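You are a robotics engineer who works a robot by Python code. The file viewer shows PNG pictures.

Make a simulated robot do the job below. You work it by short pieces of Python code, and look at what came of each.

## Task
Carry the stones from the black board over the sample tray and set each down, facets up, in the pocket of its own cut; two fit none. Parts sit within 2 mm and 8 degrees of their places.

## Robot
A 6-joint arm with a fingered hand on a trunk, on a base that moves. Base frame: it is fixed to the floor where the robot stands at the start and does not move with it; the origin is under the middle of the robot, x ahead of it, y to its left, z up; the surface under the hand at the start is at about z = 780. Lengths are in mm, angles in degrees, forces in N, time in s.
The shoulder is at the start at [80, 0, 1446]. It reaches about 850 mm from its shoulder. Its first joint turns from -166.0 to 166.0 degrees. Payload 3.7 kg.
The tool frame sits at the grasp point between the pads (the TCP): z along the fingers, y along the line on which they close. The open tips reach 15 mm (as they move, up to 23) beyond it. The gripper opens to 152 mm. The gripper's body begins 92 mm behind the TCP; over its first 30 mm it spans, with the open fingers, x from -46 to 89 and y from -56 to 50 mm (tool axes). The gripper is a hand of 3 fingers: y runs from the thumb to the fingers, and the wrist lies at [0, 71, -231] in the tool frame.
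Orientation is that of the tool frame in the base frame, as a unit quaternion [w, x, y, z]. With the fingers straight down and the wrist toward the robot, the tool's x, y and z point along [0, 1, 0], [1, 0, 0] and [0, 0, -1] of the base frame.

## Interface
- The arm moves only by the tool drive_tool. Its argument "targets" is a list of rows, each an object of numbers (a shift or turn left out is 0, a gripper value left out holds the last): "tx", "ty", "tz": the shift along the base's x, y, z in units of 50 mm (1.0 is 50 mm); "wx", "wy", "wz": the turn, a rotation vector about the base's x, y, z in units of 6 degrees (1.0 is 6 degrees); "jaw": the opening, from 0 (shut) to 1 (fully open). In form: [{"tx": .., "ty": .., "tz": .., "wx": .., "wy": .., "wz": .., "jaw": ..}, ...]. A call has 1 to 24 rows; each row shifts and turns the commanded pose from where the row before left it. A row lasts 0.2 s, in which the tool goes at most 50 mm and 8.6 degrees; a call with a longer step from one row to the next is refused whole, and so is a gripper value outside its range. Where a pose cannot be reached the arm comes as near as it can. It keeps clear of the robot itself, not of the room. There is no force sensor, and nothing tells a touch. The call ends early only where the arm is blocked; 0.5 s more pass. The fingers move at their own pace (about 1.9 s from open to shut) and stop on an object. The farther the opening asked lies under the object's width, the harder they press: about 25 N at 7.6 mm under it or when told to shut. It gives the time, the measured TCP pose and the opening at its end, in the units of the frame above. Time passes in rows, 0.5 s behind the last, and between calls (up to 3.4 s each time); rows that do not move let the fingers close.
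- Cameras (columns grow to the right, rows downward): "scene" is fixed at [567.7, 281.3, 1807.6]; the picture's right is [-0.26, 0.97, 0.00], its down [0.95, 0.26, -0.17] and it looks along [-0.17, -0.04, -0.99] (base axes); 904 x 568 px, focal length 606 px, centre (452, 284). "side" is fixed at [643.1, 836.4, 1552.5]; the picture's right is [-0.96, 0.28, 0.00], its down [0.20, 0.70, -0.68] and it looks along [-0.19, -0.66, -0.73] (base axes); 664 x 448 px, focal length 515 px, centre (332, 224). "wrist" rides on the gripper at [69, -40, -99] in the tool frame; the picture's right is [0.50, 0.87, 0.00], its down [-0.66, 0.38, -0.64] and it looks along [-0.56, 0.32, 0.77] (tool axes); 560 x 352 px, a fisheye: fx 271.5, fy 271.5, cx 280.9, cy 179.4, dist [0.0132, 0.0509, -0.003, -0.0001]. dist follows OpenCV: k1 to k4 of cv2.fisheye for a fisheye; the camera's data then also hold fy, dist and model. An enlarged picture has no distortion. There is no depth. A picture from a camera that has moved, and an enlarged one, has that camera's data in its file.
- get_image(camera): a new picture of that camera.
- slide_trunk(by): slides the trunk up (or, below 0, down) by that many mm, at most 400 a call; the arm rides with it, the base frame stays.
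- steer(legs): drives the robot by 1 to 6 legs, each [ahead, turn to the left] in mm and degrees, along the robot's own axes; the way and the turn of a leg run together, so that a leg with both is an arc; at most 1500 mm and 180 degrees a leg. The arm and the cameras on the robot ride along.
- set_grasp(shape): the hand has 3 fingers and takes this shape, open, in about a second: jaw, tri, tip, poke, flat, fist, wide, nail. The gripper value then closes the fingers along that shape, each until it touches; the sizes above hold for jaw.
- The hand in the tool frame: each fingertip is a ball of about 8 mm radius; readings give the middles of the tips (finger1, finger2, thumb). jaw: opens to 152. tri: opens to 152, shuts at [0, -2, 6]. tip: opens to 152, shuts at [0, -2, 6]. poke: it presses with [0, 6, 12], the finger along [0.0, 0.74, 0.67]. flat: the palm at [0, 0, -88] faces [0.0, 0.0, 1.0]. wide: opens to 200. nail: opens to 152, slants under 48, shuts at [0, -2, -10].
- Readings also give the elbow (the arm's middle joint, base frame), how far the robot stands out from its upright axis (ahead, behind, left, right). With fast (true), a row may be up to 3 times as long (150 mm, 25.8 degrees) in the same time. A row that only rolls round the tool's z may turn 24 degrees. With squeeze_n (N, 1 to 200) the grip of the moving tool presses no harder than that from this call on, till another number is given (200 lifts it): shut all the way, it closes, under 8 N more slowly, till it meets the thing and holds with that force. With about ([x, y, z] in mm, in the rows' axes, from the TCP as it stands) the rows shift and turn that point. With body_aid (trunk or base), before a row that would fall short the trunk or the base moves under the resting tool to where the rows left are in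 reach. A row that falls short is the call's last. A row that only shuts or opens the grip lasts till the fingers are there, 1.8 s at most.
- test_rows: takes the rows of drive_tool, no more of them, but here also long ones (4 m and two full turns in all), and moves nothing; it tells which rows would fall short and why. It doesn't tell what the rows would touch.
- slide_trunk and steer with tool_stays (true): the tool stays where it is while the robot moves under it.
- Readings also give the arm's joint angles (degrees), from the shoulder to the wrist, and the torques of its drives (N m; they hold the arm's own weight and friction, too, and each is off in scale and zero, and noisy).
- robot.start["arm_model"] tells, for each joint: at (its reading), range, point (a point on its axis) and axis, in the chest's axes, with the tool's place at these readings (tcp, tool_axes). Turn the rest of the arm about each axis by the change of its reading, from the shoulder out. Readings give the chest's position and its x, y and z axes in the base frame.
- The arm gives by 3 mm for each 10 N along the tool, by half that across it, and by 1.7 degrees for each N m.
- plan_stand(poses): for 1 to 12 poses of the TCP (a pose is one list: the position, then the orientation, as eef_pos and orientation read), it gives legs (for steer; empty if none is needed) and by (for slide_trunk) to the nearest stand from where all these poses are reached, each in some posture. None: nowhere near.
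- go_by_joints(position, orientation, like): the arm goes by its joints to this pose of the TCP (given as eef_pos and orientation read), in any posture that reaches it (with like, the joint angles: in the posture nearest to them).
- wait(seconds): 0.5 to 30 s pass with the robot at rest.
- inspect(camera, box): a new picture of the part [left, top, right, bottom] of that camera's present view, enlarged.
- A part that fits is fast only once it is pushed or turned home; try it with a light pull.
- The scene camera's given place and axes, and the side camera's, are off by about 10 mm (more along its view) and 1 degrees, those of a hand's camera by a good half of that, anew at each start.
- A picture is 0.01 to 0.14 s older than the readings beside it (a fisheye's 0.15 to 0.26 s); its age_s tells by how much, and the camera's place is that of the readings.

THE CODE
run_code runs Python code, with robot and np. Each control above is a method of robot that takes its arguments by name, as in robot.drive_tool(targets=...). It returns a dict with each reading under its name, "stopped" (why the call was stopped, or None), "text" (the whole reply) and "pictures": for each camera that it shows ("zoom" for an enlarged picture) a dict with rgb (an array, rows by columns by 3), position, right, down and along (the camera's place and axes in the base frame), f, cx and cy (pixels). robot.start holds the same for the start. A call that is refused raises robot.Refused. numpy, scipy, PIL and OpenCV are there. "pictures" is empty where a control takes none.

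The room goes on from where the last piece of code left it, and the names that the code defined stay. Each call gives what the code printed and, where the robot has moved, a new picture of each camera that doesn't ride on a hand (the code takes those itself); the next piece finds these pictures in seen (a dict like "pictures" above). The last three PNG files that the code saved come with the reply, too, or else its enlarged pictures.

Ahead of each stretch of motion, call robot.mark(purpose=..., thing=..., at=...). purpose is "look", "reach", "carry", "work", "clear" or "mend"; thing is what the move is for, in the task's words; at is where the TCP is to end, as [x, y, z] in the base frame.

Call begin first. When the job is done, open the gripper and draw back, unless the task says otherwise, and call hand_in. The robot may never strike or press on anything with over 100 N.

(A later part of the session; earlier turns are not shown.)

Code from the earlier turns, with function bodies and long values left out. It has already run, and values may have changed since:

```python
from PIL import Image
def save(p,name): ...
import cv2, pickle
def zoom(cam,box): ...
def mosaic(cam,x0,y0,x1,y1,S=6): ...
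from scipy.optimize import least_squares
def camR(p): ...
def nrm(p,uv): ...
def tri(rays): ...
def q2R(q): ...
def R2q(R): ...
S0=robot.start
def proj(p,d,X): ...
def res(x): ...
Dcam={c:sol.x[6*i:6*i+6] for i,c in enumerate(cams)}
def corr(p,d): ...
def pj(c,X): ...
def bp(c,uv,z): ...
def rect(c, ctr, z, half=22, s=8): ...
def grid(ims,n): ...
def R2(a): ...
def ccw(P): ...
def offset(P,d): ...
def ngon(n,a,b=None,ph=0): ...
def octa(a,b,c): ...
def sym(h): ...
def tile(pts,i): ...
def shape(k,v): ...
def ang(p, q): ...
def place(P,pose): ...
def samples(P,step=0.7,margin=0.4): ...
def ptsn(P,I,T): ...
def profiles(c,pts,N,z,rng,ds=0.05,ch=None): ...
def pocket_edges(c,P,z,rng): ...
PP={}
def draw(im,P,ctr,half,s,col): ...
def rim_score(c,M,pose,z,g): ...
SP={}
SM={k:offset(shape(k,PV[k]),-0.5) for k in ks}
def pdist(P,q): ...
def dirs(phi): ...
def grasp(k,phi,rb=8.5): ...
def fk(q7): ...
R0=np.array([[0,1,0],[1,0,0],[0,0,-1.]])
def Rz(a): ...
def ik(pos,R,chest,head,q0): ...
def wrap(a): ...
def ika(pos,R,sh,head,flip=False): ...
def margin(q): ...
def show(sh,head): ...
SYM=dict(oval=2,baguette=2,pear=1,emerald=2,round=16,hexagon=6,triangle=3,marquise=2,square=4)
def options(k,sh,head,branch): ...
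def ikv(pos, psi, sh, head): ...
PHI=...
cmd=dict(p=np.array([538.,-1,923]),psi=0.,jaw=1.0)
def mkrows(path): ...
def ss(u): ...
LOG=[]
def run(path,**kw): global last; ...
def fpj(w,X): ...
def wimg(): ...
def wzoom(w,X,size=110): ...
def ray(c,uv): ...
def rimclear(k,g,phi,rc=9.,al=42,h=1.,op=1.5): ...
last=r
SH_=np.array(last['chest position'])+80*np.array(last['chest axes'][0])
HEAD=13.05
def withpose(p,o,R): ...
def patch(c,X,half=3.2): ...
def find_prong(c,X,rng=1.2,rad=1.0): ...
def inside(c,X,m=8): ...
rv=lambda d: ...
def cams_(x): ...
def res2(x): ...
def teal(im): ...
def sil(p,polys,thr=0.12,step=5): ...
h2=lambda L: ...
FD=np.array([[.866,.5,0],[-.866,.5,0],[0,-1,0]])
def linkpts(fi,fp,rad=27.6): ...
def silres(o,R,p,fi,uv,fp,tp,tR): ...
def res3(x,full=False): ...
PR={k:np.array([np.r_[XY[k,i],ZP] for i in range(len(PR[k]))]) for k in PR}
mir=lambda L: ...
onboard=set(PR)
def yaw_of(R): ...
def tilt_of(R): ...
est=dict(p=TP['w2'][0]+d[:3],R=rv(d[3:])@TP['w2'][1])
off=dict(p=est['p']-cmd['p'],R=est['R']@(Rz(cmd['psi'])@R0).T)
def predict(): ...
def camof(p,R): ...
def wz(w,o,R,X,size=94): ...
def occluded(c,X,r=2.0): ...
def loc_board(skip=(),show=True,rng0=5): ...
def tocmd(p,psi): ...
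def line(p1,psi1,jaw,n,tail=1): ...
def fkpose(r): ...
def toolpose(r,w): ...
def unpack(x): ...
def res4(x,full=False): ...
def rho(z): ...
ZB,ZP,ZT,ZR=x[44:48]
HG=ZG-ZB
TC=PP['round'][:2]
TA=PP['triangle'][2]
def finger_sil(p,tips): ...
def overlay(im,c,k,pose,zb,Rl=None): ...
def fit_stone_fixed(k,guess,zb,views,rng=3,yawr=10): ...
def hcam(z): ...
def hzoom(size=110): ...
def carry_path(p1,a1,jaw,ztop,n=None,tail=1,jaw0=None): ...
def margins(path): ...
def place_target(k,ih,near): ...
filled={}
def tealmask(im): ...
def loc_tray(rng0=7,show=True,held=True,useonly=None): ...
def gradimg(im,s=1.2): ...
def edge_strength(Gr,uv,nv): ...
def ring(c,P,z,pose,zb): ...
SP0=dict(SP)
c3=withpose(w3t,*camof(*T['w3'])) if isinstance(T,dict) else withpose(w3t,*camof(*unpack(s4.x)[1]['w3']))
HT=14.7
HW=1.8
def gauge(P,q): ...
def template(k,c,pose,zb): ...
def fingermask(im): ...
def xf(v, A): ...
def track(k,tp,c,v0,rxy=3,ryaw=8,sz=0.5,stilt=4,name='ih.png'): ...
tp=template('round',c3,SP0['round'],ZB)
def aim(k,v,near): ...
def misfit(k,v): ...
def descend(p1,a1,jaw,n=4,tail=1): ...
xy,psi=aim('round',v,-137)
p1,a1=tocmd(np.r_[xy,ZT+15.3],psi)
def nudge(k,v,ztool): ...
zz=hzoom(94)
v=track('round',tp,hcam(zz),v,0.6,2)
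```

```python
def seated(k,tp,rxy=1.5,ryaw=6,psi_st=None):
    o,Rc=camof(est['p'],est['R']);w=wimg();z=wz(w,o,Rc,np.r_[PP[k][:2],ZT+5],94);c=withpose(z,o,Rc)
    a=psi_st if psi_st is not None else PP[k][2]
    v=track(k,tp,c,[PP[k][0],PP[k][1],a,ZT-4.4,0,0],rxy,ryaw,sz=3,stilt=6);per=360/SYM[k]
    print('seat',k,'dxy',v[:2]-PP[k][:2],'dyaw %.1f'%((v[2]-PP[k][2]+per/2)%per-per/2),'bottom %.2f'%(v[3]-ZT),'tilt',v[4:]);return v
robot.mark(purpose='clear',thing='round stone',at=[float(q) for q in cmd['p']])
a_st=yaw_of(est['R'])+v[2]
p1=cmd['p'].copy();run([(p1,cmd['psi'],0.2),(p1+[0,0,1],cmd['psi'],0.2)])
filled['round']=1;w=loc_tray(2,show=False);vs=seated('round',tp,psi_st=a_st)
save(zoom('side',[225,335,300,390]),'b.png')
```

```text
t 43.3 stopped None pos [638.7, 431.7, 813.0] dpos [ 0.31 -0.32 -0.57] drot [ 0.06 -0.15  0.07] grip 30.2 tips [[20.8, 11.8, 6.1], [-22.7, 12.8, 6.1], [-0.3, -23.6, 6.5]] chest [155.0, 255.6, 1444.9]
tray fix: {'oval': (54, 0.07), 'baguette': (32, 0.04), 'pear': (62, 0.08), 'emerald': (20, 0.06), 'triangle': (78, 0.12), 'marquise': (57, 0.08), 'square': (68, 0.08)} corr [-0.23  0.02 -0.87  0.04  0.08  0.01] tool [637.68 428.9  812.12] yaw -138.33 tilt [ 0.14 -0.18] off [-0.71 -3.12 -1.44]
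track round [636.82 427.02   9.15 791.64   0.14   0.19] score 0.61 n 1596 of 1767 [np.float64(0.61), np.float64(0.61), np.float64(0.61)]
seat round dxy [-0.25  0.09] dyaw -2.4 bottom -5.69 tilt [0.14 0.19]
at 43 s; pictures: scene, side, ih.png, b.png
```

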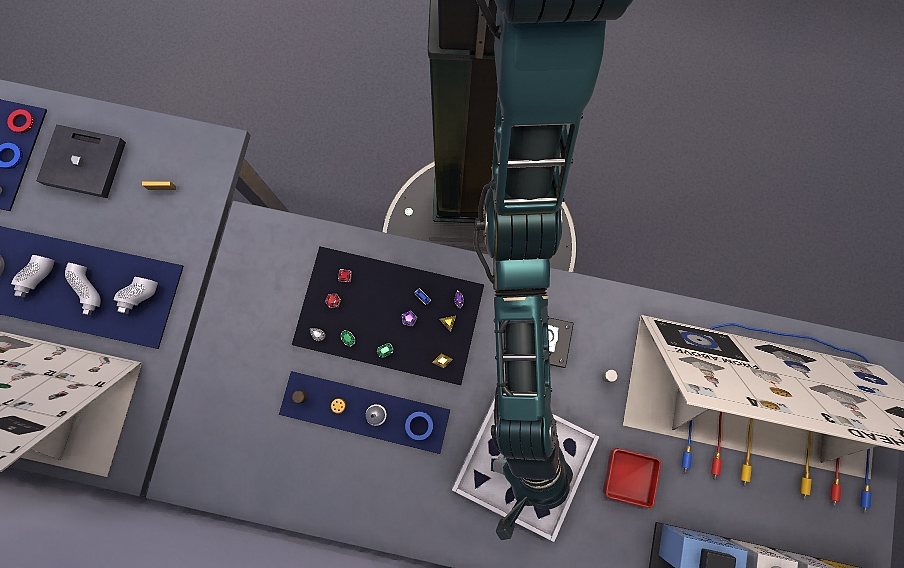

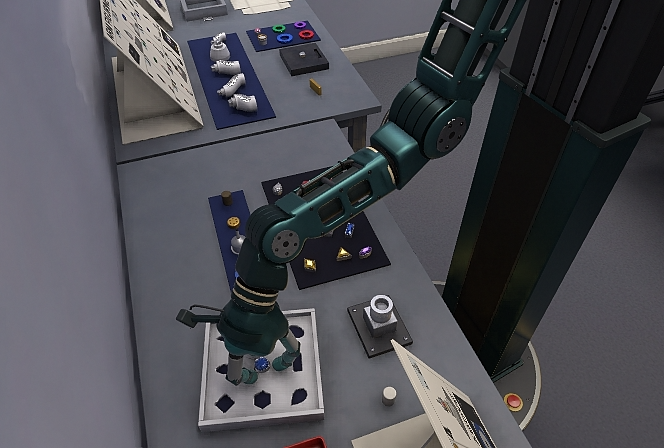

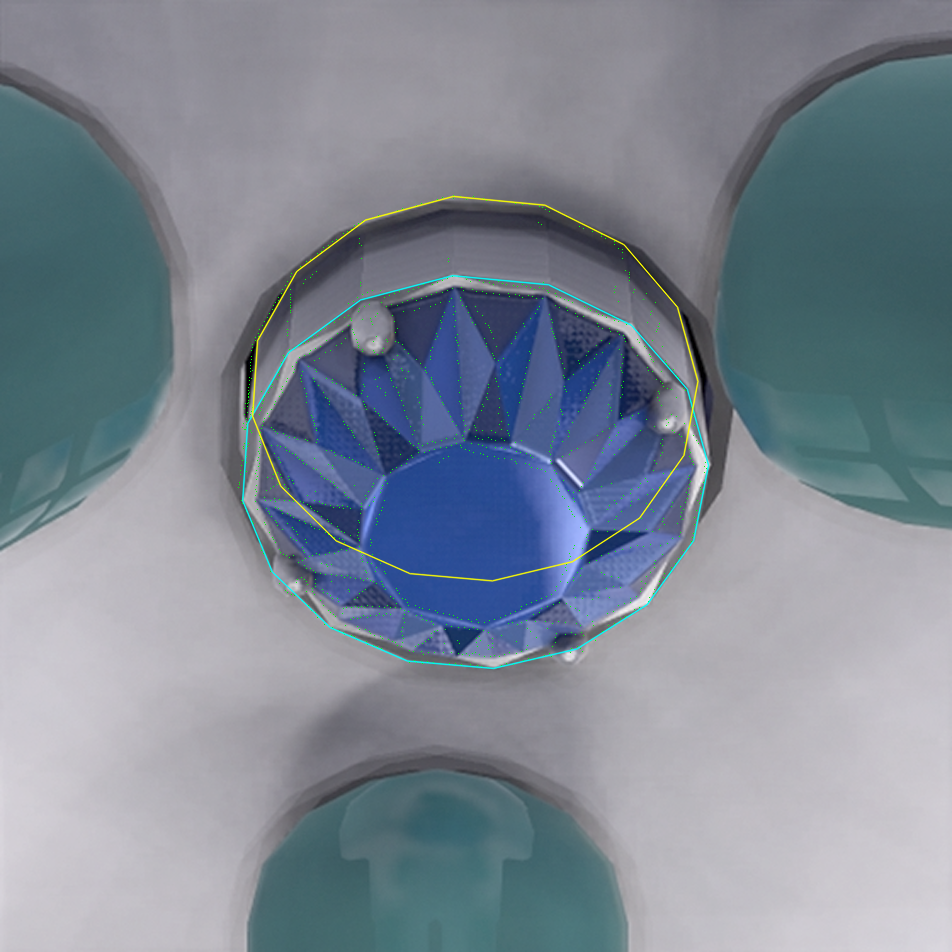

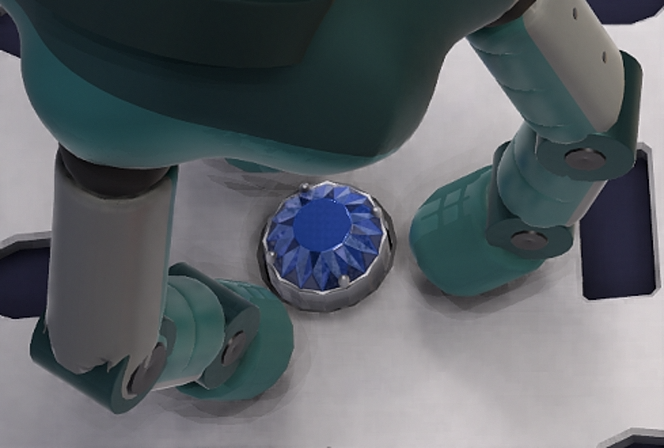

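```python
PLACED={'round':(vs,tp)}
RIN=82.8*1.0045
def linkclear(tipxy,d,obst,zb_tip=8.0,al=43,rc=9.5):
    # least distance of the slanted link to prisms (polygon, top height over the surface)
    m=1e9
    for s in np.arange(0,22,2.):
        q=tipxy+d*s*np.sin(np.radians(al));z=zb_tip+s*np.cos(np.radians(al))
        for P,h in obst:
            m=min(m,np.hypot(max(pdist(P,q)[0],0),max(z-h,0))-(8 if s==0 else rc))
    return m
def hull(k):
    if k in SM: return place(SM[k],SP[k])
    return offset(ccw(PR[k][:,:2]),1.3)
def rimpolys():
    out=[]
    for a in(0,90,180,270): out.append((place(np.array([[RIN,-95],[RIN+7,-95],[RIN+7,95],[RIN,95]]),np.r_[TC,TA+a]),ZR-ZT))
    return out
def evalgrasp(k,phi,s=0,others=None,pre=5):
    g=grasp(k,phi,6.3);D=dirs(phi);others=[o for o in (others if others is not None else onboard) if o!=k]
    sp=SP[k]+[0,0,360/SYM[k]*s];ob=[(hull(o),9.5) for o in others]
    nb=min(linkclear(place((g['c']+(g['r']+pre)*d)[None],sp)[0],R2(sp[2])@d,ob) for d in D)
    rm=[min(linkclear(place((g['c']+(g['r']+op)*d)[None],PP[k])[0],R2(PP[k][2])@d,rimpolys(),8.5) for d in D) for op in(0,2.7)]
    return g,nb,rm
cands=dict(triangle=[60,65,70],marquise=[35,40,55,60,65,80],square=[0,5,115],hexagon=[30,35,40,65,75,80,85,90],emerald=[30,40,45,50,60],oval=[0,10,15,25,30],baguette=[0,5,30,115],pear=[60,70,75,80,85,90])
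for k,L in cands.items():
    for phi in L:
        PHI[k]=[phi];o=options(k,SH_,HEAD,1)
        if not o: print(k,phi,'no reach');continue
        o=o[0];oth=set(onboard)-({'triangle'} if k=='marquise' else {'hexagon'} if k=='square' else set())
        g,nb,rm=evalgrasp(k,phi,o[3],oth)
        print(k,phi,'m %.0f s %d pick %.0f place %.0f'%(o[0],o[3],o[4],o[5]),'c',g['c'],'r %.1f fr %.0f dev %.0f nb %.1f rim %.1f %.1f'%(g['r'],g['fr'],g['dev'],nb,*rm))
```

```text
triangle 60 m 8 s 1 pick -93 place -131 c [-0.  0.] r 14.7 fr 0 dev 0 nb 9.4 rim 0.5 -1.3
triangle 65 m 5 s 1 pick -88 place -126 c [-0.  0.] r 14.7 fr 9 dev 5 nb 11.4 rim 1.4 -0.4
triangle 70 m 2 s 1 pick -83 place -121 c [-0.  0.] r 14.9 fr 17 dev 10 nb 13.5 rim 2.3 0.6
marquise 35 m 3 s 0 pick -123 place -156 c [-1.35  1.96] r 15.9 fr 11 dev 31 nb 11.5 rim 1.8 0.0
marquise 40 m 11 s 0 pick -118 place -151 c [-2.46  1.76] r 15.8 fr 10 dev 27 nb 12.2 rim 3.8 2.1
marquise 55 m 13 s 0 pick -103 place -136 c [-5.77  0.7 ] r 16.1 fr 9 dev 35 nb 15.4 rim 10.8 9.4
marquise 60 m 10 s 0 pick -98 place -131 c [-6.13  0.  ] r 16.0 fr 0 dev 30 nb 17.0 rim 12.9 11.7
marquise 65 m 7 s 0 pick -93 place -126 c [-5.77 -0.7 ] r 16.1 fr 9 dev 35 nb 19.0 rim 10.8 9.4
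marquise 80 no reach
square 0 m 11 s 0 pick -171 place -146 c [-2.  0.] r 18.7 fr 0 dev 7 nb 51.8 rim 2.3 0.7
square 5 m 19 s 0 pick -166 place -141 c [-1.87  0.25] r 18.7 fr 7 dev 17 nb 51.3 rim 0.8 -0.9
square 115 m 3 s 0 pick -176 place -151 c [-1.87 -0.25] r 18.7 fr 7 dev 17 nb 52.8 rim 0.8 -0.9
hexagon 30 no reach
hexagon 35 no reach
hexagon 40 no reach
hexagon 65 no reach
hexagon 75 m 4 s 1 pick -175 place -146 c [-0. -0.] r 18.6 fr 22 dev 15 nb 12.7 rim 1.2 -0.4
hexagon 80 m 11 s 1 pick -170 place -141 c [0. 0.] r 18.3 fr 15 dev 10 nb 10.6 rim 0.2 -1.5
hexagon 85 m 19 s 1 pick -165 place -136 c [-0. -0.] r 18.0 fr 8 dev 5 nb 8.4 rim -0.8 -2.5
hexagon 90 m 26 s 1 pick -160 place -131 c [-0. -0.] r 18.0 fr 0 dev 0 nb 6.4 rim -1.7 -3.5
emerald 30 m 1 s 0 pick 163 place -131 c [-0.    2.44] r 18.1 fr 0 dev 15 nb 29.9 rim -0.2 -2.0
emerald 40 m 16 s 0 pick 173 place -121 c [-1.13  2.41] r 18.4 fr 8 dev 16 nb 25.4 rim 1.3 -0.4
emerald 45 m 23 s 0 pick 178 place -116 c [-1.52  2.1 ] r 18.4 fr 2 dev 21 nb 23.0 rim 2.2 0.6
emerald 50 m 30 s 0 pick -177 place -111 c [-1.56  1.52] r 18.3 fr 8 dev 28 nb 20.5 rim 3.3 1.8
emerald 60 m 35 s 0 pick -167 place -101 c [-1.48 -0.  ] r 18.1 fr 0 dev 30 nb 15.9 rim 5.6 4.4
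oval 0 m 29 s 1 pick 172 place -101 c [2.82 0.  ] r 18.3 fr 0 dev 22 nb 15.7 rim 0.0 -1.8
oval 10 m 28 s 1 pick -178 place -91 c [2.33 0.89] r 18.2 fr 1 dev 15 nb 11.8 rim 2.3 0.6
oval 15 m 25 s 1 pick -173 place -86 c [2.08 1.24] r 18.3 fr 5 dev 20 nb 9.2 rim 1.4 -0.2
oval 25 m 19 s 1 pick -163 place -76 c [0.55 1.68] r 18.4 fr 0 dev 18 nb 4.5 rim -0.1 -1.9
oval 30 m 16 s 1 pick -158 place -71 c [0.   1.65] r 18.4 fr 0 dev 13 nb 2.8 rim -0.8 -2.7
baguette 0 m 13 s 0 pick -120 place -101 c [ 6.47 -0.  ] r 14.7 fr 0 dev 30 nb 4.1 rim 0.5 -1.3
baguette 5 m 10 s 0 pick -115 place -96 c [6.47 0.64] r 14.8 fr 10 dev 35 nb 2.6 rim 0.8 -0.9
baguette 30 no reach
baguette 115 m 16 s 0 pick -125 place -106 c [ 6.47 -0.64] r 14.8 fr 10 dev 35 nb 5.6 rim 0.3 -1.6
pear 60 no reach
pear 70 no reach
pear 75 no reach
pear 80 m 3 s 0 pick 149 place -66 c [-0.7  -1.03] r 16.9 fr 5 dev 24 nb 2.6 rim 1.3 -0.5
pear 85 m 11 s 0 pick 154 place -61 c [ 0.01 -1.27] r 17.0 fr 13 dev 26 nb 1.8 rim 2.0 0.3
pear 90 m 18 s 0 pick 159 place -56 c [ 0.52 -1.39] r 17.2 fr 13 dev 21 nb 1.3 rim 2.9 1.3
at 43 s; pictures: none, as the robot has not moved
```

```python
PLAN=dict(triangle=(64,1),marquise=(40,0),hexagon=(79,1),square=(0,0),emerald=(45,0),oval=(10,1),baguette=(0,0),pear=(87,0))
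NEAR=dict(triangle=(-88,-126),marquise=(-118,-151),hexagon=(-170,-141),square=(-171,-146),emerald=(-182,-116),oval=(-178,-91),baguette=(-120,-101),pear=(-204,-59))
OFFS=[(np.array([390,122,-160.]),np.array([1.2,-0.6,0.2]),0.1),(np.array([638,429,-138.]),np.array([-0.5,-3.2,-0.6]),0.3)]
def note_off(): OFFS.append((np.r_[est['p'][:2],cmd['psi']],off['p'].copy(),yaw_of(off['R']@R0)))
def guess_off(xy,psi):
    w_=np.array([1/(np.sum((o[0][:2]-xy)**2)+(2*(o[0][2]-psi))**2+900)**2 for o in OFFS]);w_/=w_.sum()
    off['p']=sum(a*o[1] for a,o in zip(w_,OFFS));off['R']=Rz(sum(a*o[2] for a,o in zip(w_,OFFS)))
def pick_pose(k):
    phi,s=PLAN[k];g=grasp(k,phi,6.3);sp=SP[k]+[0,0,360/SYM[k]*s];psi=sp[2]+phi-180;psi+=120*np.round((NEAR[k][0]-psi)/120)
    return place(g['c'][None],sp)[0],psi,g['r']
def transfer(p1,a1,jaw,ztop,rise,jaw0=None,tail=1):
    # straight rise that blends into the sweep
    p0,a0=cmd['p'].copy(),cmd['psi'];D=np.linalg.norm((p1-p0)[:2]);n=int(np.ceil(max(D*1.5/45,abs(a1-a0)*1.5/8.2,5)));path=[];m=len(rise);j0=cmd['jaw'] if jaw0 is None else jaw0
    for dz in rise: path.append((p0+[0,0,dz],a0,j0))
    z0=p0[2]+(rise[-1] if m else 0)
    for i in range(1,n+1):
        u=i/n;s=ss(u);z=z0+(ztop-z0)*(1-(1-min(1,i/2.5))**2)+(p1[2]-ztop)*ss((u-0.7)/0.3)
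        path.append((np.r_[(p0+s*(p1-p0))[:2],z],a0+s*(a1-a0),jaw))
    return path+[path[-1]]*tail
def safe_run(path,**kw):
    print('margins',margins(path));assert len(path)<=24
    t=robot.test_rows(targets=mkrows(path))['text'].split('\n')[0];assert 'every row' in t,t
    return run(path,**kw)
def reach(k,rise=(5,16)):
    global jaw_pre
    xy,psi,r=pick_pose(k);jaw_pre=2*(r+5.2-8)/152;guess_off(xy,psi);p1,a1=tocmd(np.r_[xy,ZB+15+24],psi);print(k,xy,psi,'open',jaw_pre*152)
    path=transfer(p1,a1,jaw_pre,843,rise);robot.mark(purpose='reach',thing=k+' stone',at=[float(q) for q in p1]);safe_run(path)
    loc_board(show=False,rng0=4)
def down(k,ztool=14.3):
    global tp,zpre,vpre
    xy,psi,r=pick_pose(k);p1,a1=tocmd(np.r_[xy,ZB+ztool],psi)
    robot.mark(purpose='reach',thing=k+' stone',at=[float(q) for q in p1]);run(descend(p1,a1,jaw_pre))
    look_pre(k)
def look_pre(k):
    global tp,zpre,vpre
    xy,psi,r=pick_pose(k);w=loc_board(show=False,rng0=2);note_off()
    o,Rc=camof(est['p'],est['R']);zpre=wz(w,o,Rc,np.r_[SP[k][:2],ZB+8],100);c=withpose(zpre,o,Rc)
    pose,n_,e_=fit_stone_fixed(k,SP[k],ZB,[c],1,3);print('stone seen',pose-SP[k],n_,round(e_,2),'| hand error',est['p'][:2]-xy,'yaw %.1f'%wrap(yaw_of(est['R'])-psi),'tool over board %.2f'%(est['p'][2]-ZB))
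    if n_<3 or e_>0.4: pose=SP[k]
    tp=template(k,c,pose,ZB);a=yaw_of(est['R']);vpre=np.r_[R2(-a)@(pose[:2]-est['p'][:2]),pose[2]-a,ZB-est['p'][2],0,0]
    im=zpre['rgb'].copy()
    for z,col in((HG,(0,255,255)),(HW,(255,255,0))): cv2.polylines(im,[np.round(pj(c,np.c_[place(SM[k],pose),np.full(len(SM[k]),ZB+z)])*16).astype(np.int32)],True,col,1,cv2.LINE_AA,4)
    Image.fromarray((255*(im/255.)**0.7).astype(np.uint8)).save('pre.png')
reach('triangle')
w=wimg();Image.fromarray(cv2.resize(w['rgb'],None,fx=1.6,fy=1.6,interpolation=cv2.INTER_CUBIC)).save('a.png')
```

```text
triangle [446.84 245.49] -89.04257010830395 open 23.83453923660609
margins [26, 24, 26, 32, 41, 47, 39, 30, 22, 15, 12, 11, 11]
t 46.1 stopped None pos [445.1, 248.2, 825.3] dpos [-0.86  1.61  0.47] drot [ 0.23 -0.11  0.1 ] grip 23.3 tips [[16.7, 9.9, 5.4], [-17.1, 9.2, 5.4], [-0.2, -19.9, 6.4]] chest [154.8, 255.6, 1444.9]
board fix: ['marquise', 'pent', 'rhomb', 'pear', 'oval', 'emerald', 'triangle', 'hexagon', 'baguette', 'square'] n 37 med err 0.09 p90 0.31 corr [ 0.83  1.56  1.91  0.35 -0.11  0.04] tool [447.67 247.05 826.79] yaw -89.01 tilt [ 0.35 -0.11] off [1.71 0.46 1.96]
at 46 s; pictures: scene, side, a.png
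```

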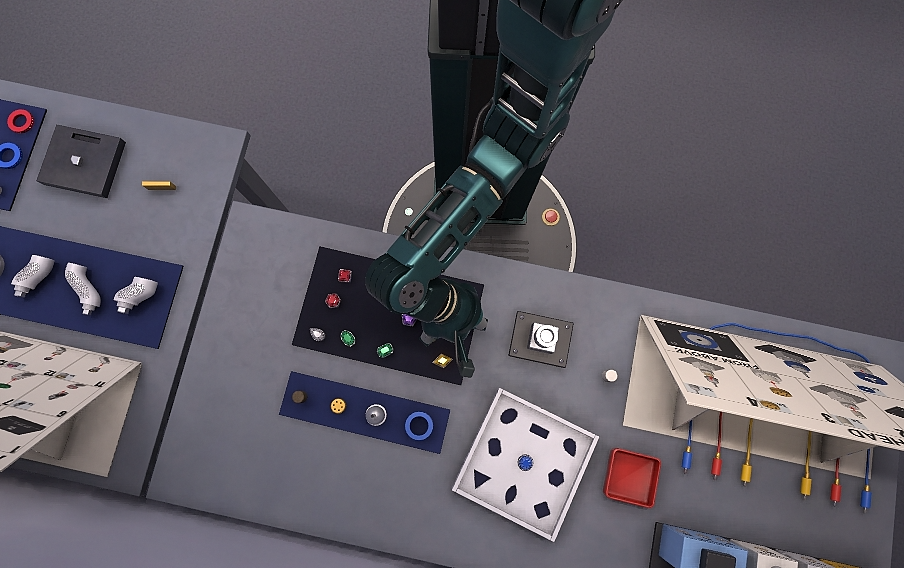

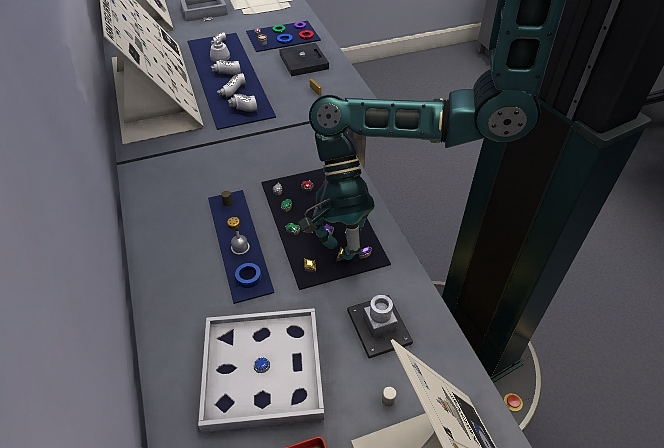

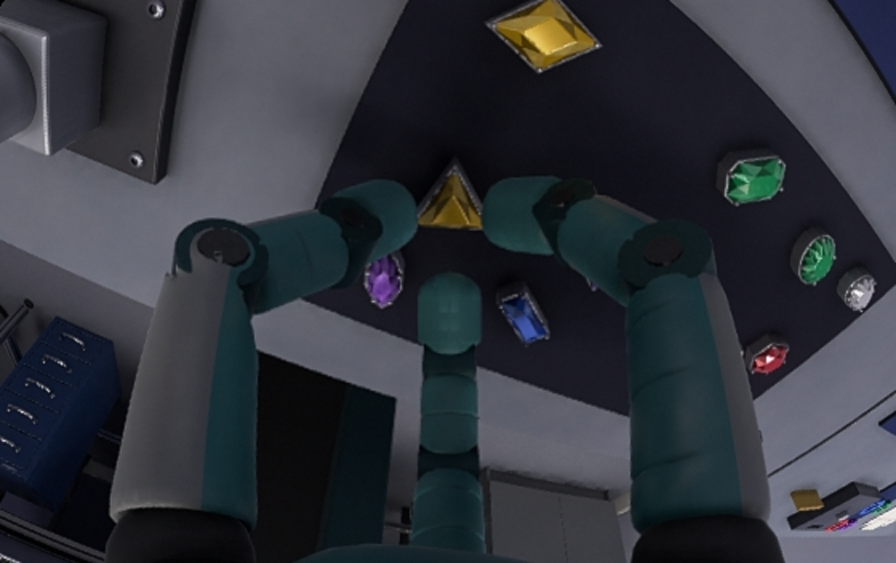

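```python
print('fk-cmd',fkpose(last)[0]-cmd['p'])
off['p'][2]-=0.3
down('triangle',14.5);print('fk-cmd',fkpose(last)[0]-cmd['p'])
```

```text
fk-cmd [-1.66  1.29 -0.03]
t 47.3 stopped None pos [445.9, 245.6, 800.0] dpos [0.77 0.57 1.28] drot [ 0.   -0.11  0.13] grip 23.7 tips [[16.7, 9.9, 5.4], [-17.1, 9.2, 5.4], [-0.2, -19.9, 6.4]] chest [153.7, 256.0, 1445.4]
board fix: ['marquise', 'pent', 'rhomb', 'oval', 'emerald', 'triangle', 'hexagon', 'baguette', 'square'] n 31 med err 0.08 p90 0.22 corr [-0.87 -1.63  0.64 -0.22  0.21  0.15] tool [445.96 243.86 801.02] yaw -88.89 tilt [0.13 0.1 ] off [ 0.83 -1.17  2.29]
stone seen [ 0.02 -0.02  0.12] 3 0.11 | hand error [-0.87 -1.63] yaw 0.2 tool over board 15.14
fk-cmd [-1.15  0.89  1.45]
at 47 s; pictures: scene, side, pre.png
```

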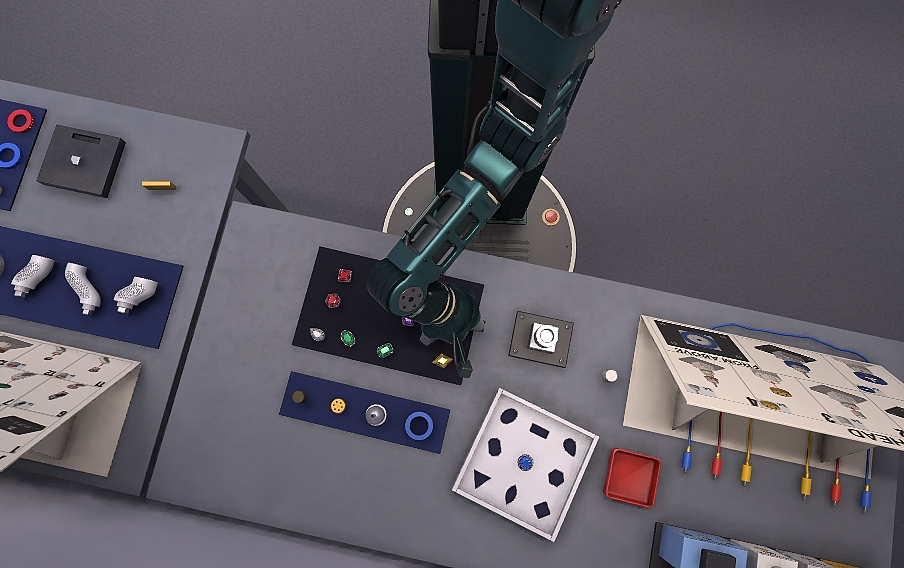

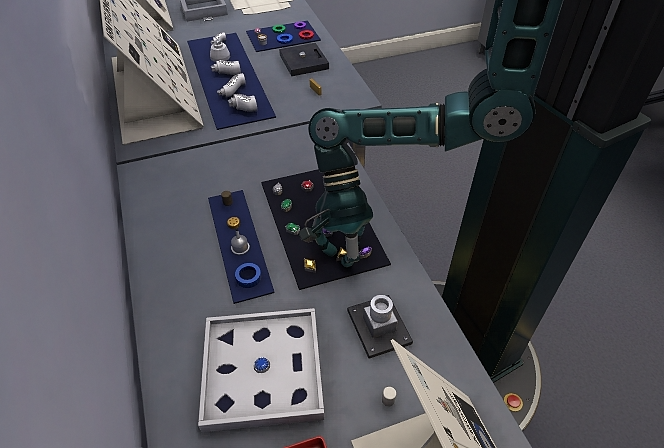

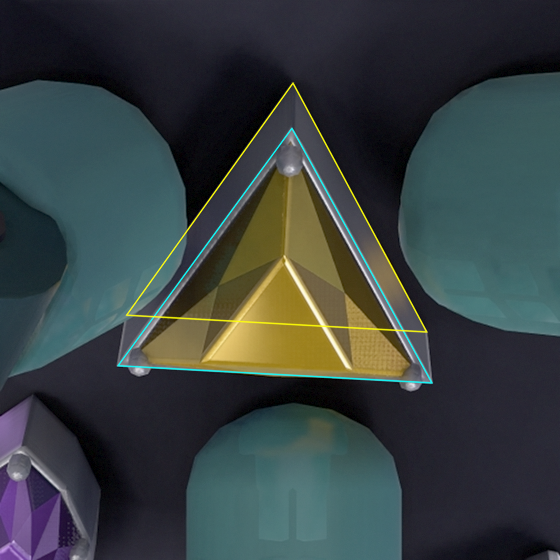

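```python
def close(k,dz=0.5,gain=0.7,sq=5):
    global v
    xy,psi,r=pick_pose(k);d=(xy-est['p'][:2])*gain
    if np.linalg.norm(d)<0.6: d*=0
    p1=cmd['p']+np.r_[d,dz];a=cmd['psi'];robot.mark(purpose='reach',thing=k+' stone',at=[float(q) for q in p1])
    run([(p1,a,cmd['jaw']),(p1,a,0.0),(p1,a,0.0),(p1+[0,0,.3],a,0.0)],squeeze_n=sq)
    print('radii',np.linalg.norm(np.array(last['fingertips'])[:,:2],axis=1),'expected %.1f'%r,'fk-cmd',fkpose(last)[0]-cmd['p'])
    loc_board(skip=(k,),show=False,rng0=2);print('tool over board %.2f'%(est['p'][2]-ZB))
    v0=vpre.copy();a=yaw_of(est['R']);v0[:2]=R2(-a)@(SP[k][:2]-est['p'][:2]);v0[3]=ZB-est['p'][2]
    v=track(k,tp,hcam(hzoom(100)),v0,3,8)
close('triangle',dz=1.0)
```

```text
t 48.6 stopped None pos [443.8, 246.1, 802.7] dpos [-1.94 -0.07  2.68] drot [-0.23  0.34  0.13] grip 13.9 tips [[13.9, 8.3, 6.2], [-13.6, 8.0, 7.7], [0.8, -15.8, 5.9]] chest [153.4, 254.1, 1444.7]
radii [16.19 15.78 15.82] expected 14.7 fk-cmd [-1.83 -1.66  1.5 ]
board fix: ['marquise', 'pent', 'rhomb', 'oval', 'emerald', 'hexagon', 'baguette', 'square'] n 26 med err 0.09 p90 0.20 corr [-1.27 -1.21 -0.13 -0.22  0.2  -0.02] tool [445.3  243.79 802.18] yaw -88.91 tilt [-0.09  0.3 ] off [-0.44 -2.38  2.16]
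tool over board 16.30
track triangle [  0.94  -0.17   0.79 -15.96   0.58   0.6 ] score 0.62 n 1936 of 3067 [np.float64(0.62), np.float64(0.62), np.float64(0.62)]
at 49 s; pictures: scene, side, ih.png
```

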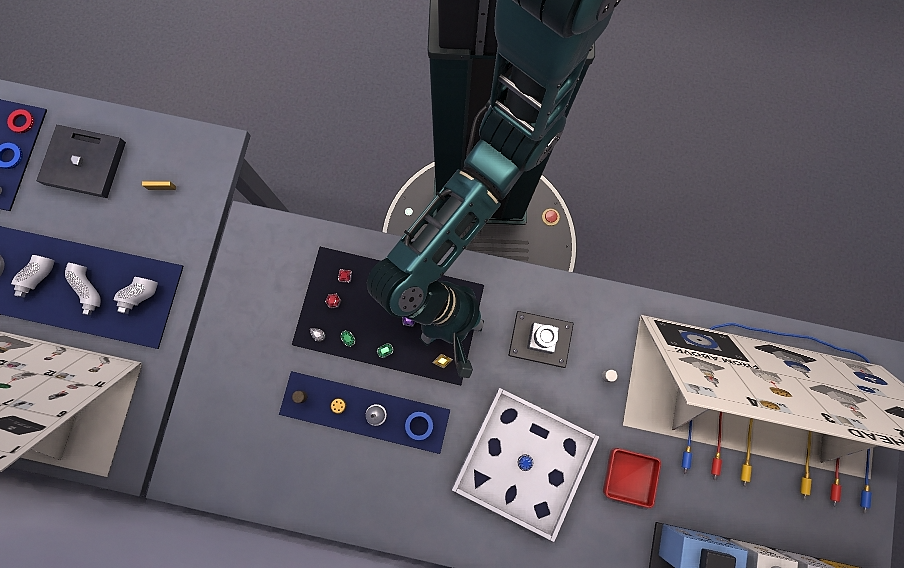

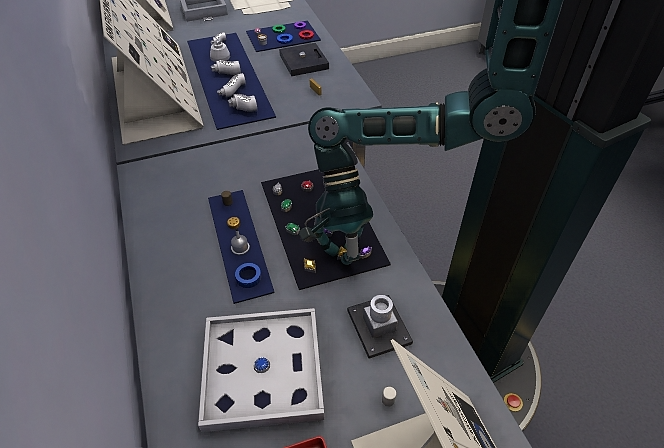

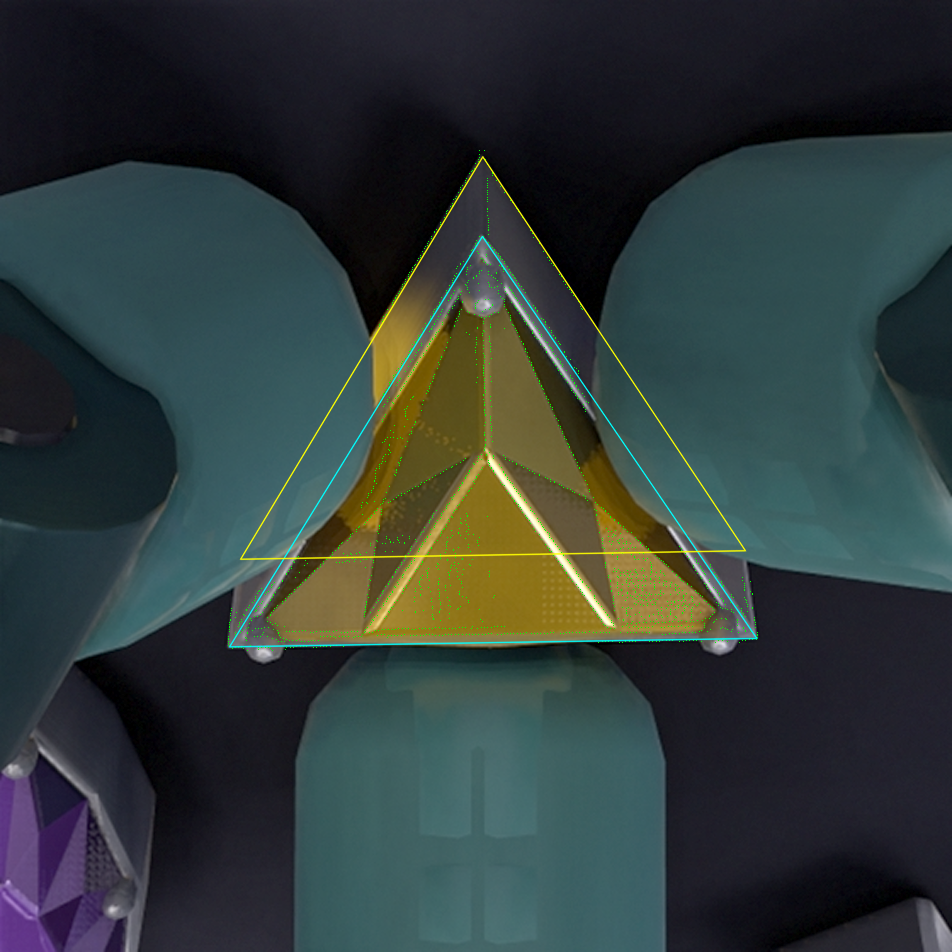

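```python
def lift(k):
    global v
    p0=cmd['p'].copy();robot.mark(purpose='carry',thing=k+' stone',at=[float(q) for q in p0+[0,0,22]])
    run([(p0+[0,0,z],cmd['psi'],0.0) for z in(3,9,16,22)]);rad=np.linalg.norm(np.array(last['fingertips'])[:,:2],axis=1);print('radii',rad)
    v=track(k,tp,hcam(hzoom(100)),v,1.2,4);return rad
lift('triangle')
```

```text
t 49.7 stopped None pos [445.8, 245.3, 822.1] dpos [ 0.06 -0.87  0.08] drot [0.   0.   0.02] grip 14.6 tips [[13.4, 7.6, 6.0], [-11.8, 7.0, 6.5], [0.7, -15.7, 5.5]] chest [155.7, 255.9, 1445.2]
radii [15.41 13.72 15.72]
track triangle [  0.2    0.56   0.07 -15.37   0.64  -1.18] score 0.59 n 1701 of 3067 [np.float64(0.59), np.float64(0.59), np.float64(0.59)]
at 50 s; pictures: scene, side, ih.png
```

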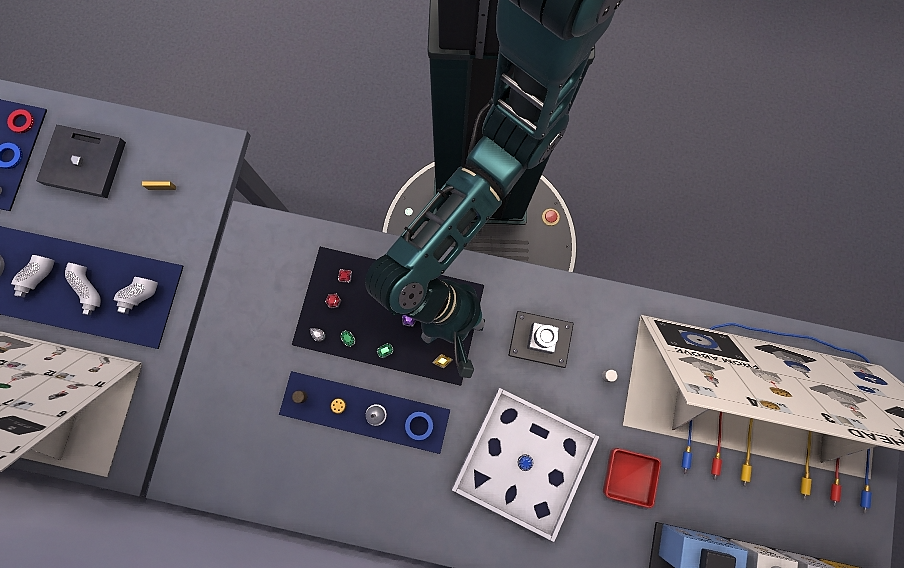

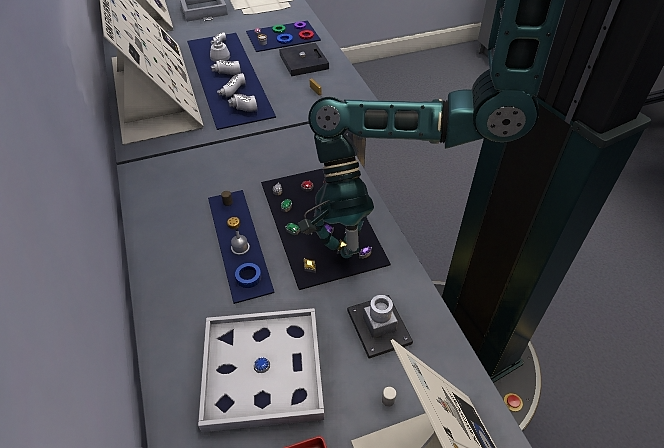

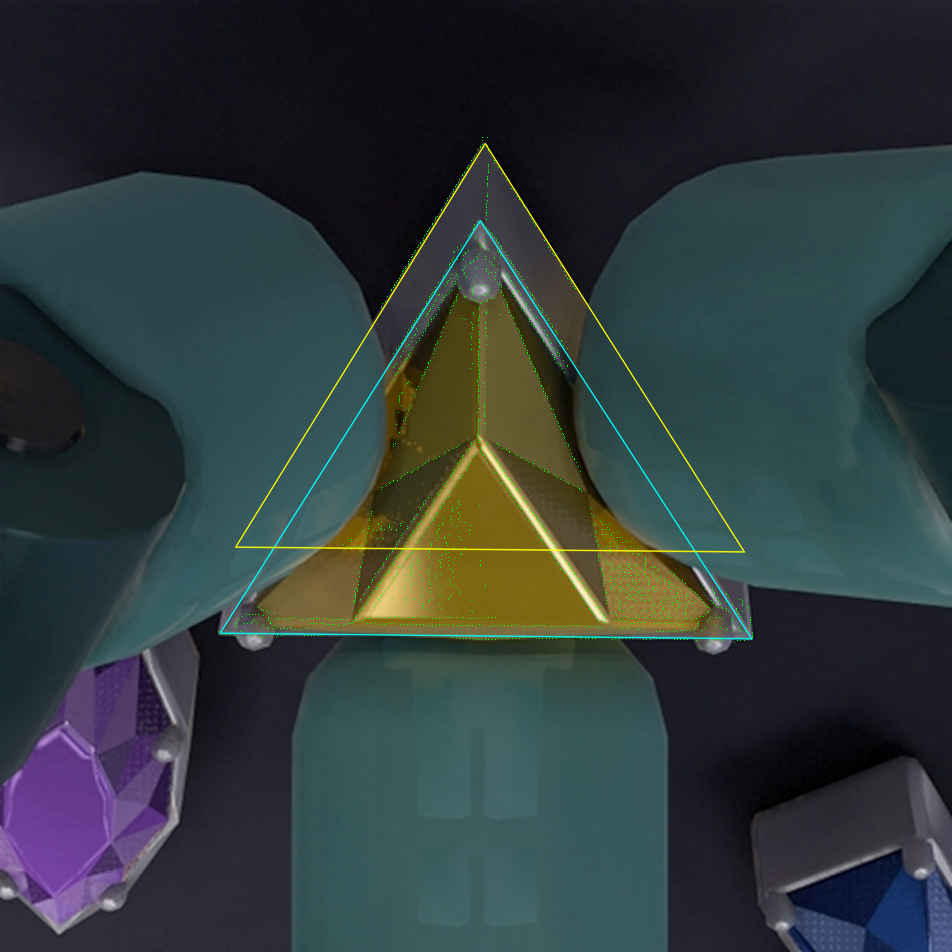

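```python
def carry(k,rise=()):
    global v
    onboard.discard(k);xy,psi=aim(k,v,NEAR[k][1]);guess_off(xy,psi);p1,a1=tocmd(np.r_[xy,ZT+34],psi);print(k,xy,psi)
    robot.mark(purpose='carry',thing=k+' stone',at=[float(q) for q in p1]);safe_run(transfer(p1,a1,0.0,846,rise,tail=2))
    print('radii',np.linalg.norm(np.array(last['fingertips'])[:,:2],axis=1),'fk-cmd',fkpose(last)[0]-cmd['p'])
    loc_tray(5);v=track(k,tp,hcam(hzoom(100)),v,1.2,4);misfit(k,v);rimroom(k,v)
def rimroom(k,v,op=2.7,zt=14.8):
    xy,psi=aim(k,v,cmd['psi']);H=Rz(psi)@R0;out=[]
    for t,d in zip(last['fingertips'],FD):
        q=xy+(H@np.array(t))[:2];dd=(H@d)[:2];out.append([round(float(linkclear(q+o*dd,dd,rimpolys(),zt-6)),1) for o in(0,op)])
    print('rim room (held, open)',out)
carry('triangle')
```

```text
triangle [680.8  362.64] -130.96913353672537
margins [11, 14, 21, 29, 37, 44, 51, 49, 48, 48, 48]
t 52.3 stopped None pos [681.7, 366.6, 831.4] dpos [ 0.42  0.79 -0.5 ] drot [0.25 0.03 0.41] grip 14.1 tips [[13.2, 7.3, 6.2], [-12.1, 6.4, 7.0], [-0.4, -14.3, 5.5]] chest [155.5, 255.9, 1445.2]
radii [15.08 13.69 14.31] fk-cmd [-1.19  0.24 -0.82]
tray fix: {'baguette': (78, 0.08), 'pear': (13, 0.08), 'triangle': (35, 0.04), 'marquise': (51, 0.08), 'square': (68, 0.04)} corr [-2.96  0.37 -0.35  0.27 -0.11  0.11] tool [677.84 363.   830.98] yaw -130.86 tilt [ 0.27 -0.11] off [-3.45 -2.81 -0.92]
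track triangle [  0.37   0.6    0.23 -15.34   0.49  -1.17] score 0.50 n 1438 of 3067 [np.float64(0.5), np.float64(0.5), np.float64(0.5)]
misfit [-3.03  0.29] yaw 0.28 stone bottom over tray 18.31 tool over tray 33.65
rim room (held, open) [[1.1, -0.7], [19.5, 19.5], [8.7, 7.4]]
at 52 s; pictures: scene, side, tr.png, ih.png
```

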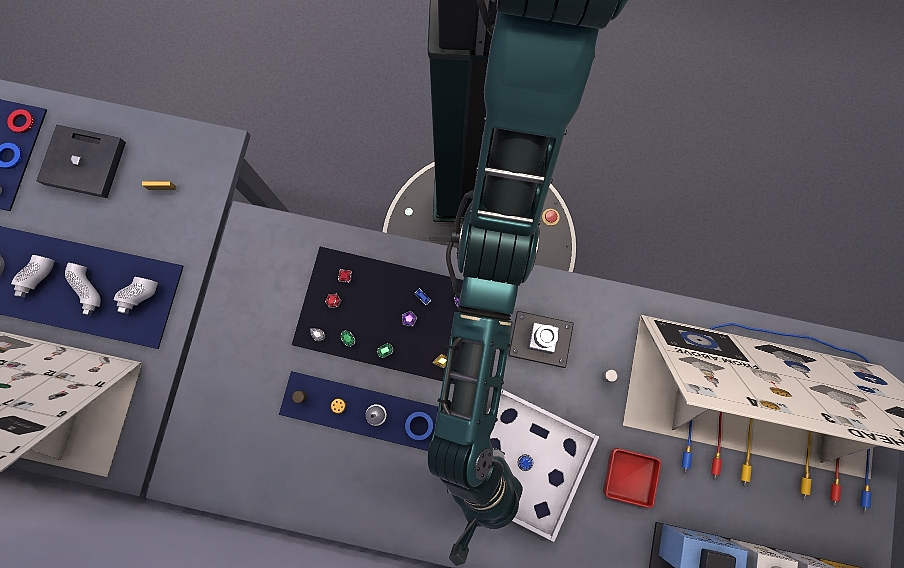

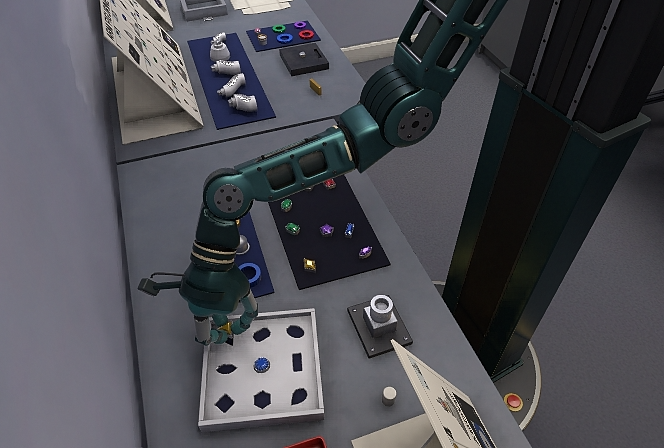

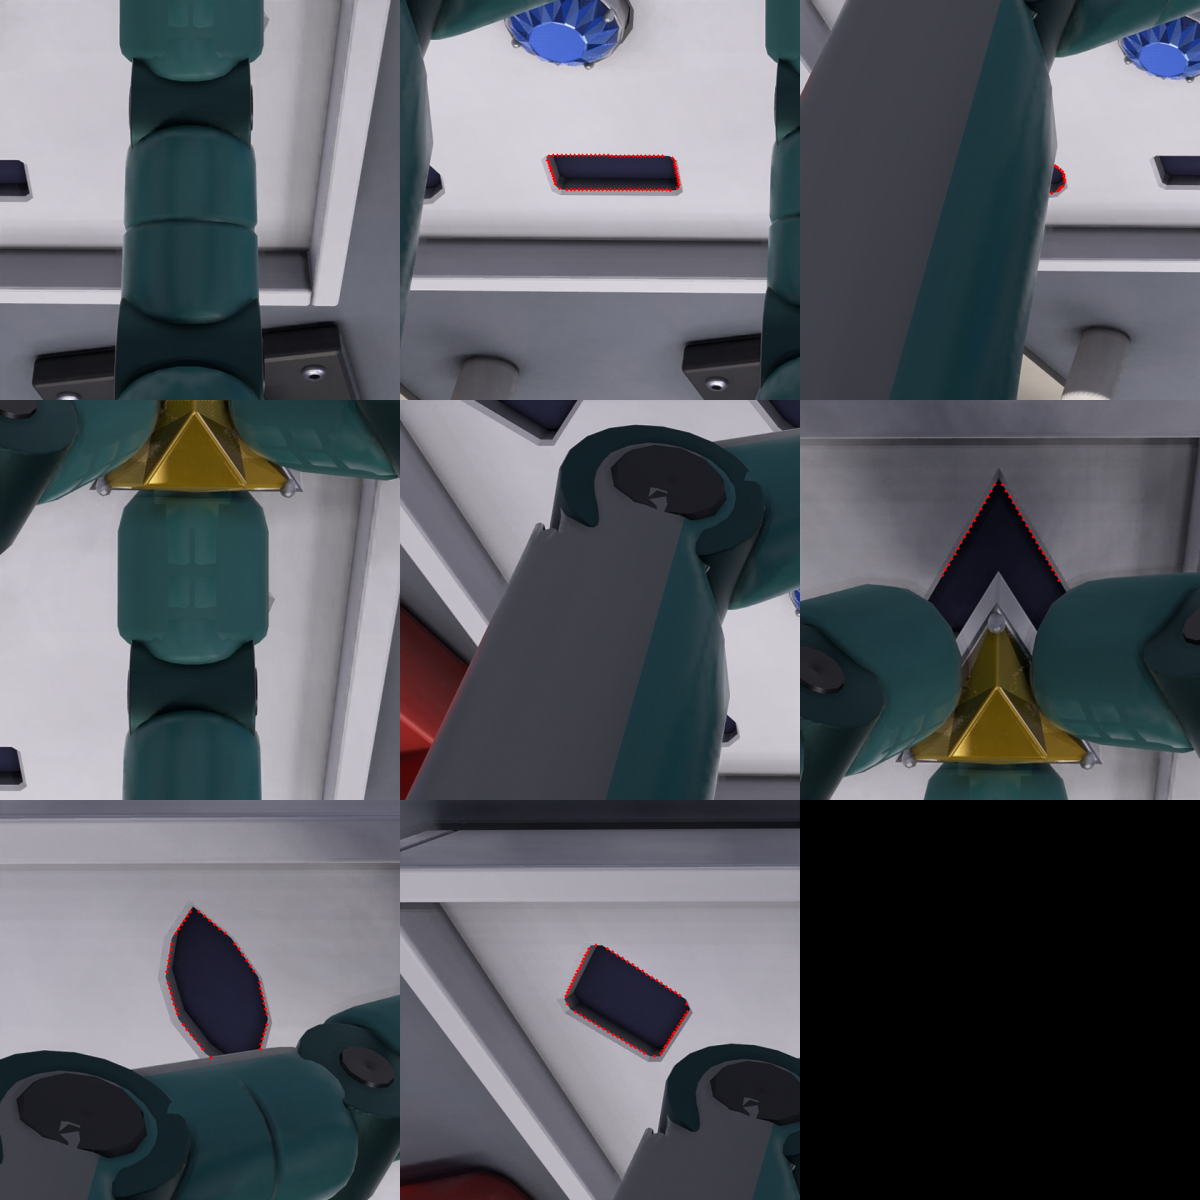

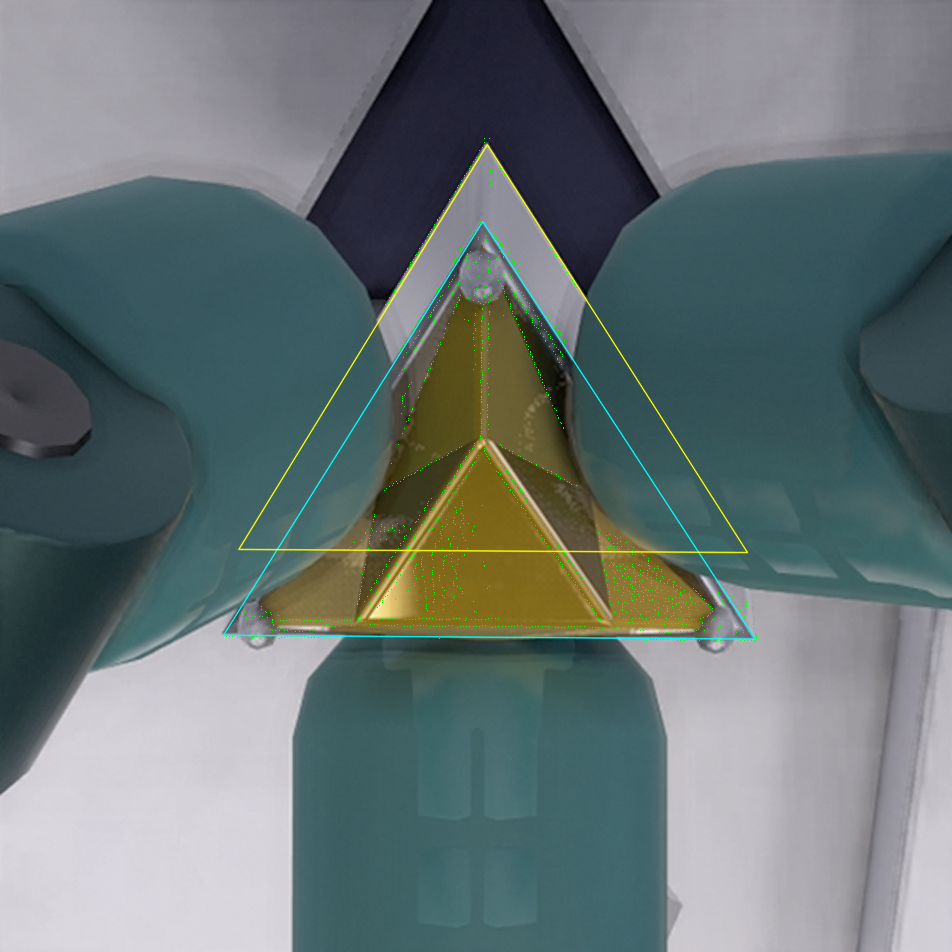

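```python
for c_,r_ in LOG[1:]: print(c_['p'],'fk-cmd',fkpose(r_)[0]-c_['p'],'eef-cmd',np.array(r_['eef_pos'])-c_['p'])
```

```text
[399.21 119.94 803.54] fk-cmd [ 0.82 -0.89 -1.1 ] eef-cmd [-0.21 -0.94 -0.64]
[397.57 120.09 803.14] fk-cmd [-0.32 -0.47 -0.62] eef-cmd [-0.67 -1.69 -0.54]
[397.57 120.09 829.14] fk-cmd [-0.48 -0.98 -0.99] eef-cmd [ 0.73 -1.49 -1.64]
[387.3  124.   799.98] fk-cmd [-0.08  0.51 -0.01] eef-cmd [ 0.1  -0.2   1.22]
[387.3  124.   799.98] fk-cmd [-0.32 -1.06  0.73] eef-cmd [ 1.   -1.6   1.22]
[387.3  124.   800.68] fk-cmd [ 0.25 -1.36  0.05] eef-cmd [ 0.6  -0.5   0.02]
[387.3  124.   822.68] fk-cmd [-0.73 -0.98  0.17] eef-cmd [ 0.3  -0.8  -0.38]
[637.77 428.38 830.44] fk-cmd [-0.37 -0.18 -0.17] eef-cmd [ 0.03 -0.58 -0.84]
[639.6  431.26 813.58] fk-cmd [0.5  0.17 0.24] eef-cmd [-0.8  -0.06 -0.08]
[638.39 432.02 812.57] fk-cmd [-0.24  0.24 -0.78] eef-cmd [0.41 0.08 0.03]
[638.39 432.02 813.57] fk-cmd [-0.25 -0.33 -0.68] eef-cmd [ 0.31 -0.32 -0.57]
[445.96 246.59 824.83] fk-cmd [-1.66  1.29 -0.03] eef-cmd [-0.86  1.61  0.47]
[445.13 245.03 798.72] fk-cmd [-1.15  0.89  1.45] eef-cmd [0.77 0.57 1.28]
[445.74 246.17 800.02] fk-cmd [-1.83 -1.66  1.5 ] eef-cmd [-1.94 -0.07  2.68]
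[445.74 246.17 822.02] fk-cmd [-0.39  0.19 -0.03] eef-cmd [ 0.06 -0.87  0.08]
[681.28 365.81 831.9 ] fk-cmd [-1.19  0.24 -0.82] eef-cmd [ 0.42  0.79 -0.5 ]
at 52 s; pictures: none, as the robot has not moved
```

```python
def lower(k,ztool=15.0):
    global v
    off['p']=off['p']-0.5*(fkpose(last)[0]-cmd['p'])
    xy,psi=aim(k,v,cmd['psi']);p1,a1=tocmd(np.r_[xy,ZT+ztool],psi)
    robot.mark(purpose='carry',thing=k+' stone',at=[float(q) for q in p1]);run(descend(p1,a1,0.0,tail=2))
    return check(k)
def check(k):
    global v
    print('fk-cmd',fkpose(last)[0]-cmd['p']);loc_tray(2.5,show=False);v=track(k,tp,hcam(hzoom(100)),v,0.9,2);d=misfit(k,v)
    sidezoom(k);return d
def sidezoom(k,name='side.png'):
    u=pj(corr(S0['pictures']['side'],Dcam['side']),np.r_[PP[k][:2],ZT+5]);save(zoom('side',[u[0]-40,u[1]-27,u[0]+40,u[1]+27]),name)
lower('triangle')
```

```text
t 53.5 stopped None pos [684.6, 365.7, 813.0] dpos [ 0.85 -0.    0.17] drot [ 0.11 -0.04  0.07] grip 14.1 tips [[13.2, 7.3, 6.2], [-12.1, 6.4, 7.0], [-0.4, -14.3, 5.5]] chest [155.1, 255.5, 1445.1]
fk-cmd [ 0.04  0.67 -0.64]
tray fix: {'baguette': (78, 0.12), 'pear': (13, 0.09), 'emerald': (12, 0.08), 'marquise': (25, 0.08), 'square': (67, 0.01)} corr [ 1.08  0.73 -0.29  0.06 -0.01 -0.24] tool [681.98 363.5  812.03] yaw -131.37 tilt [ 0.33 -0.12] off [-1.77 -2.2  -0.8 ]
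track triangle [  0.35   0.6    0.28 -15.33   1.06  -1.7 ] score 0.50 n 1434 of 3067 [np.float64(0.5), np.float64(0.5), np.float64(0.49)]
misfit [1.13 0.73] yaw -0.19 stone bottom over tray -0.62 tool over tray 14.71
at 54 s; pictures: scene, side, ih.png, side.png
```

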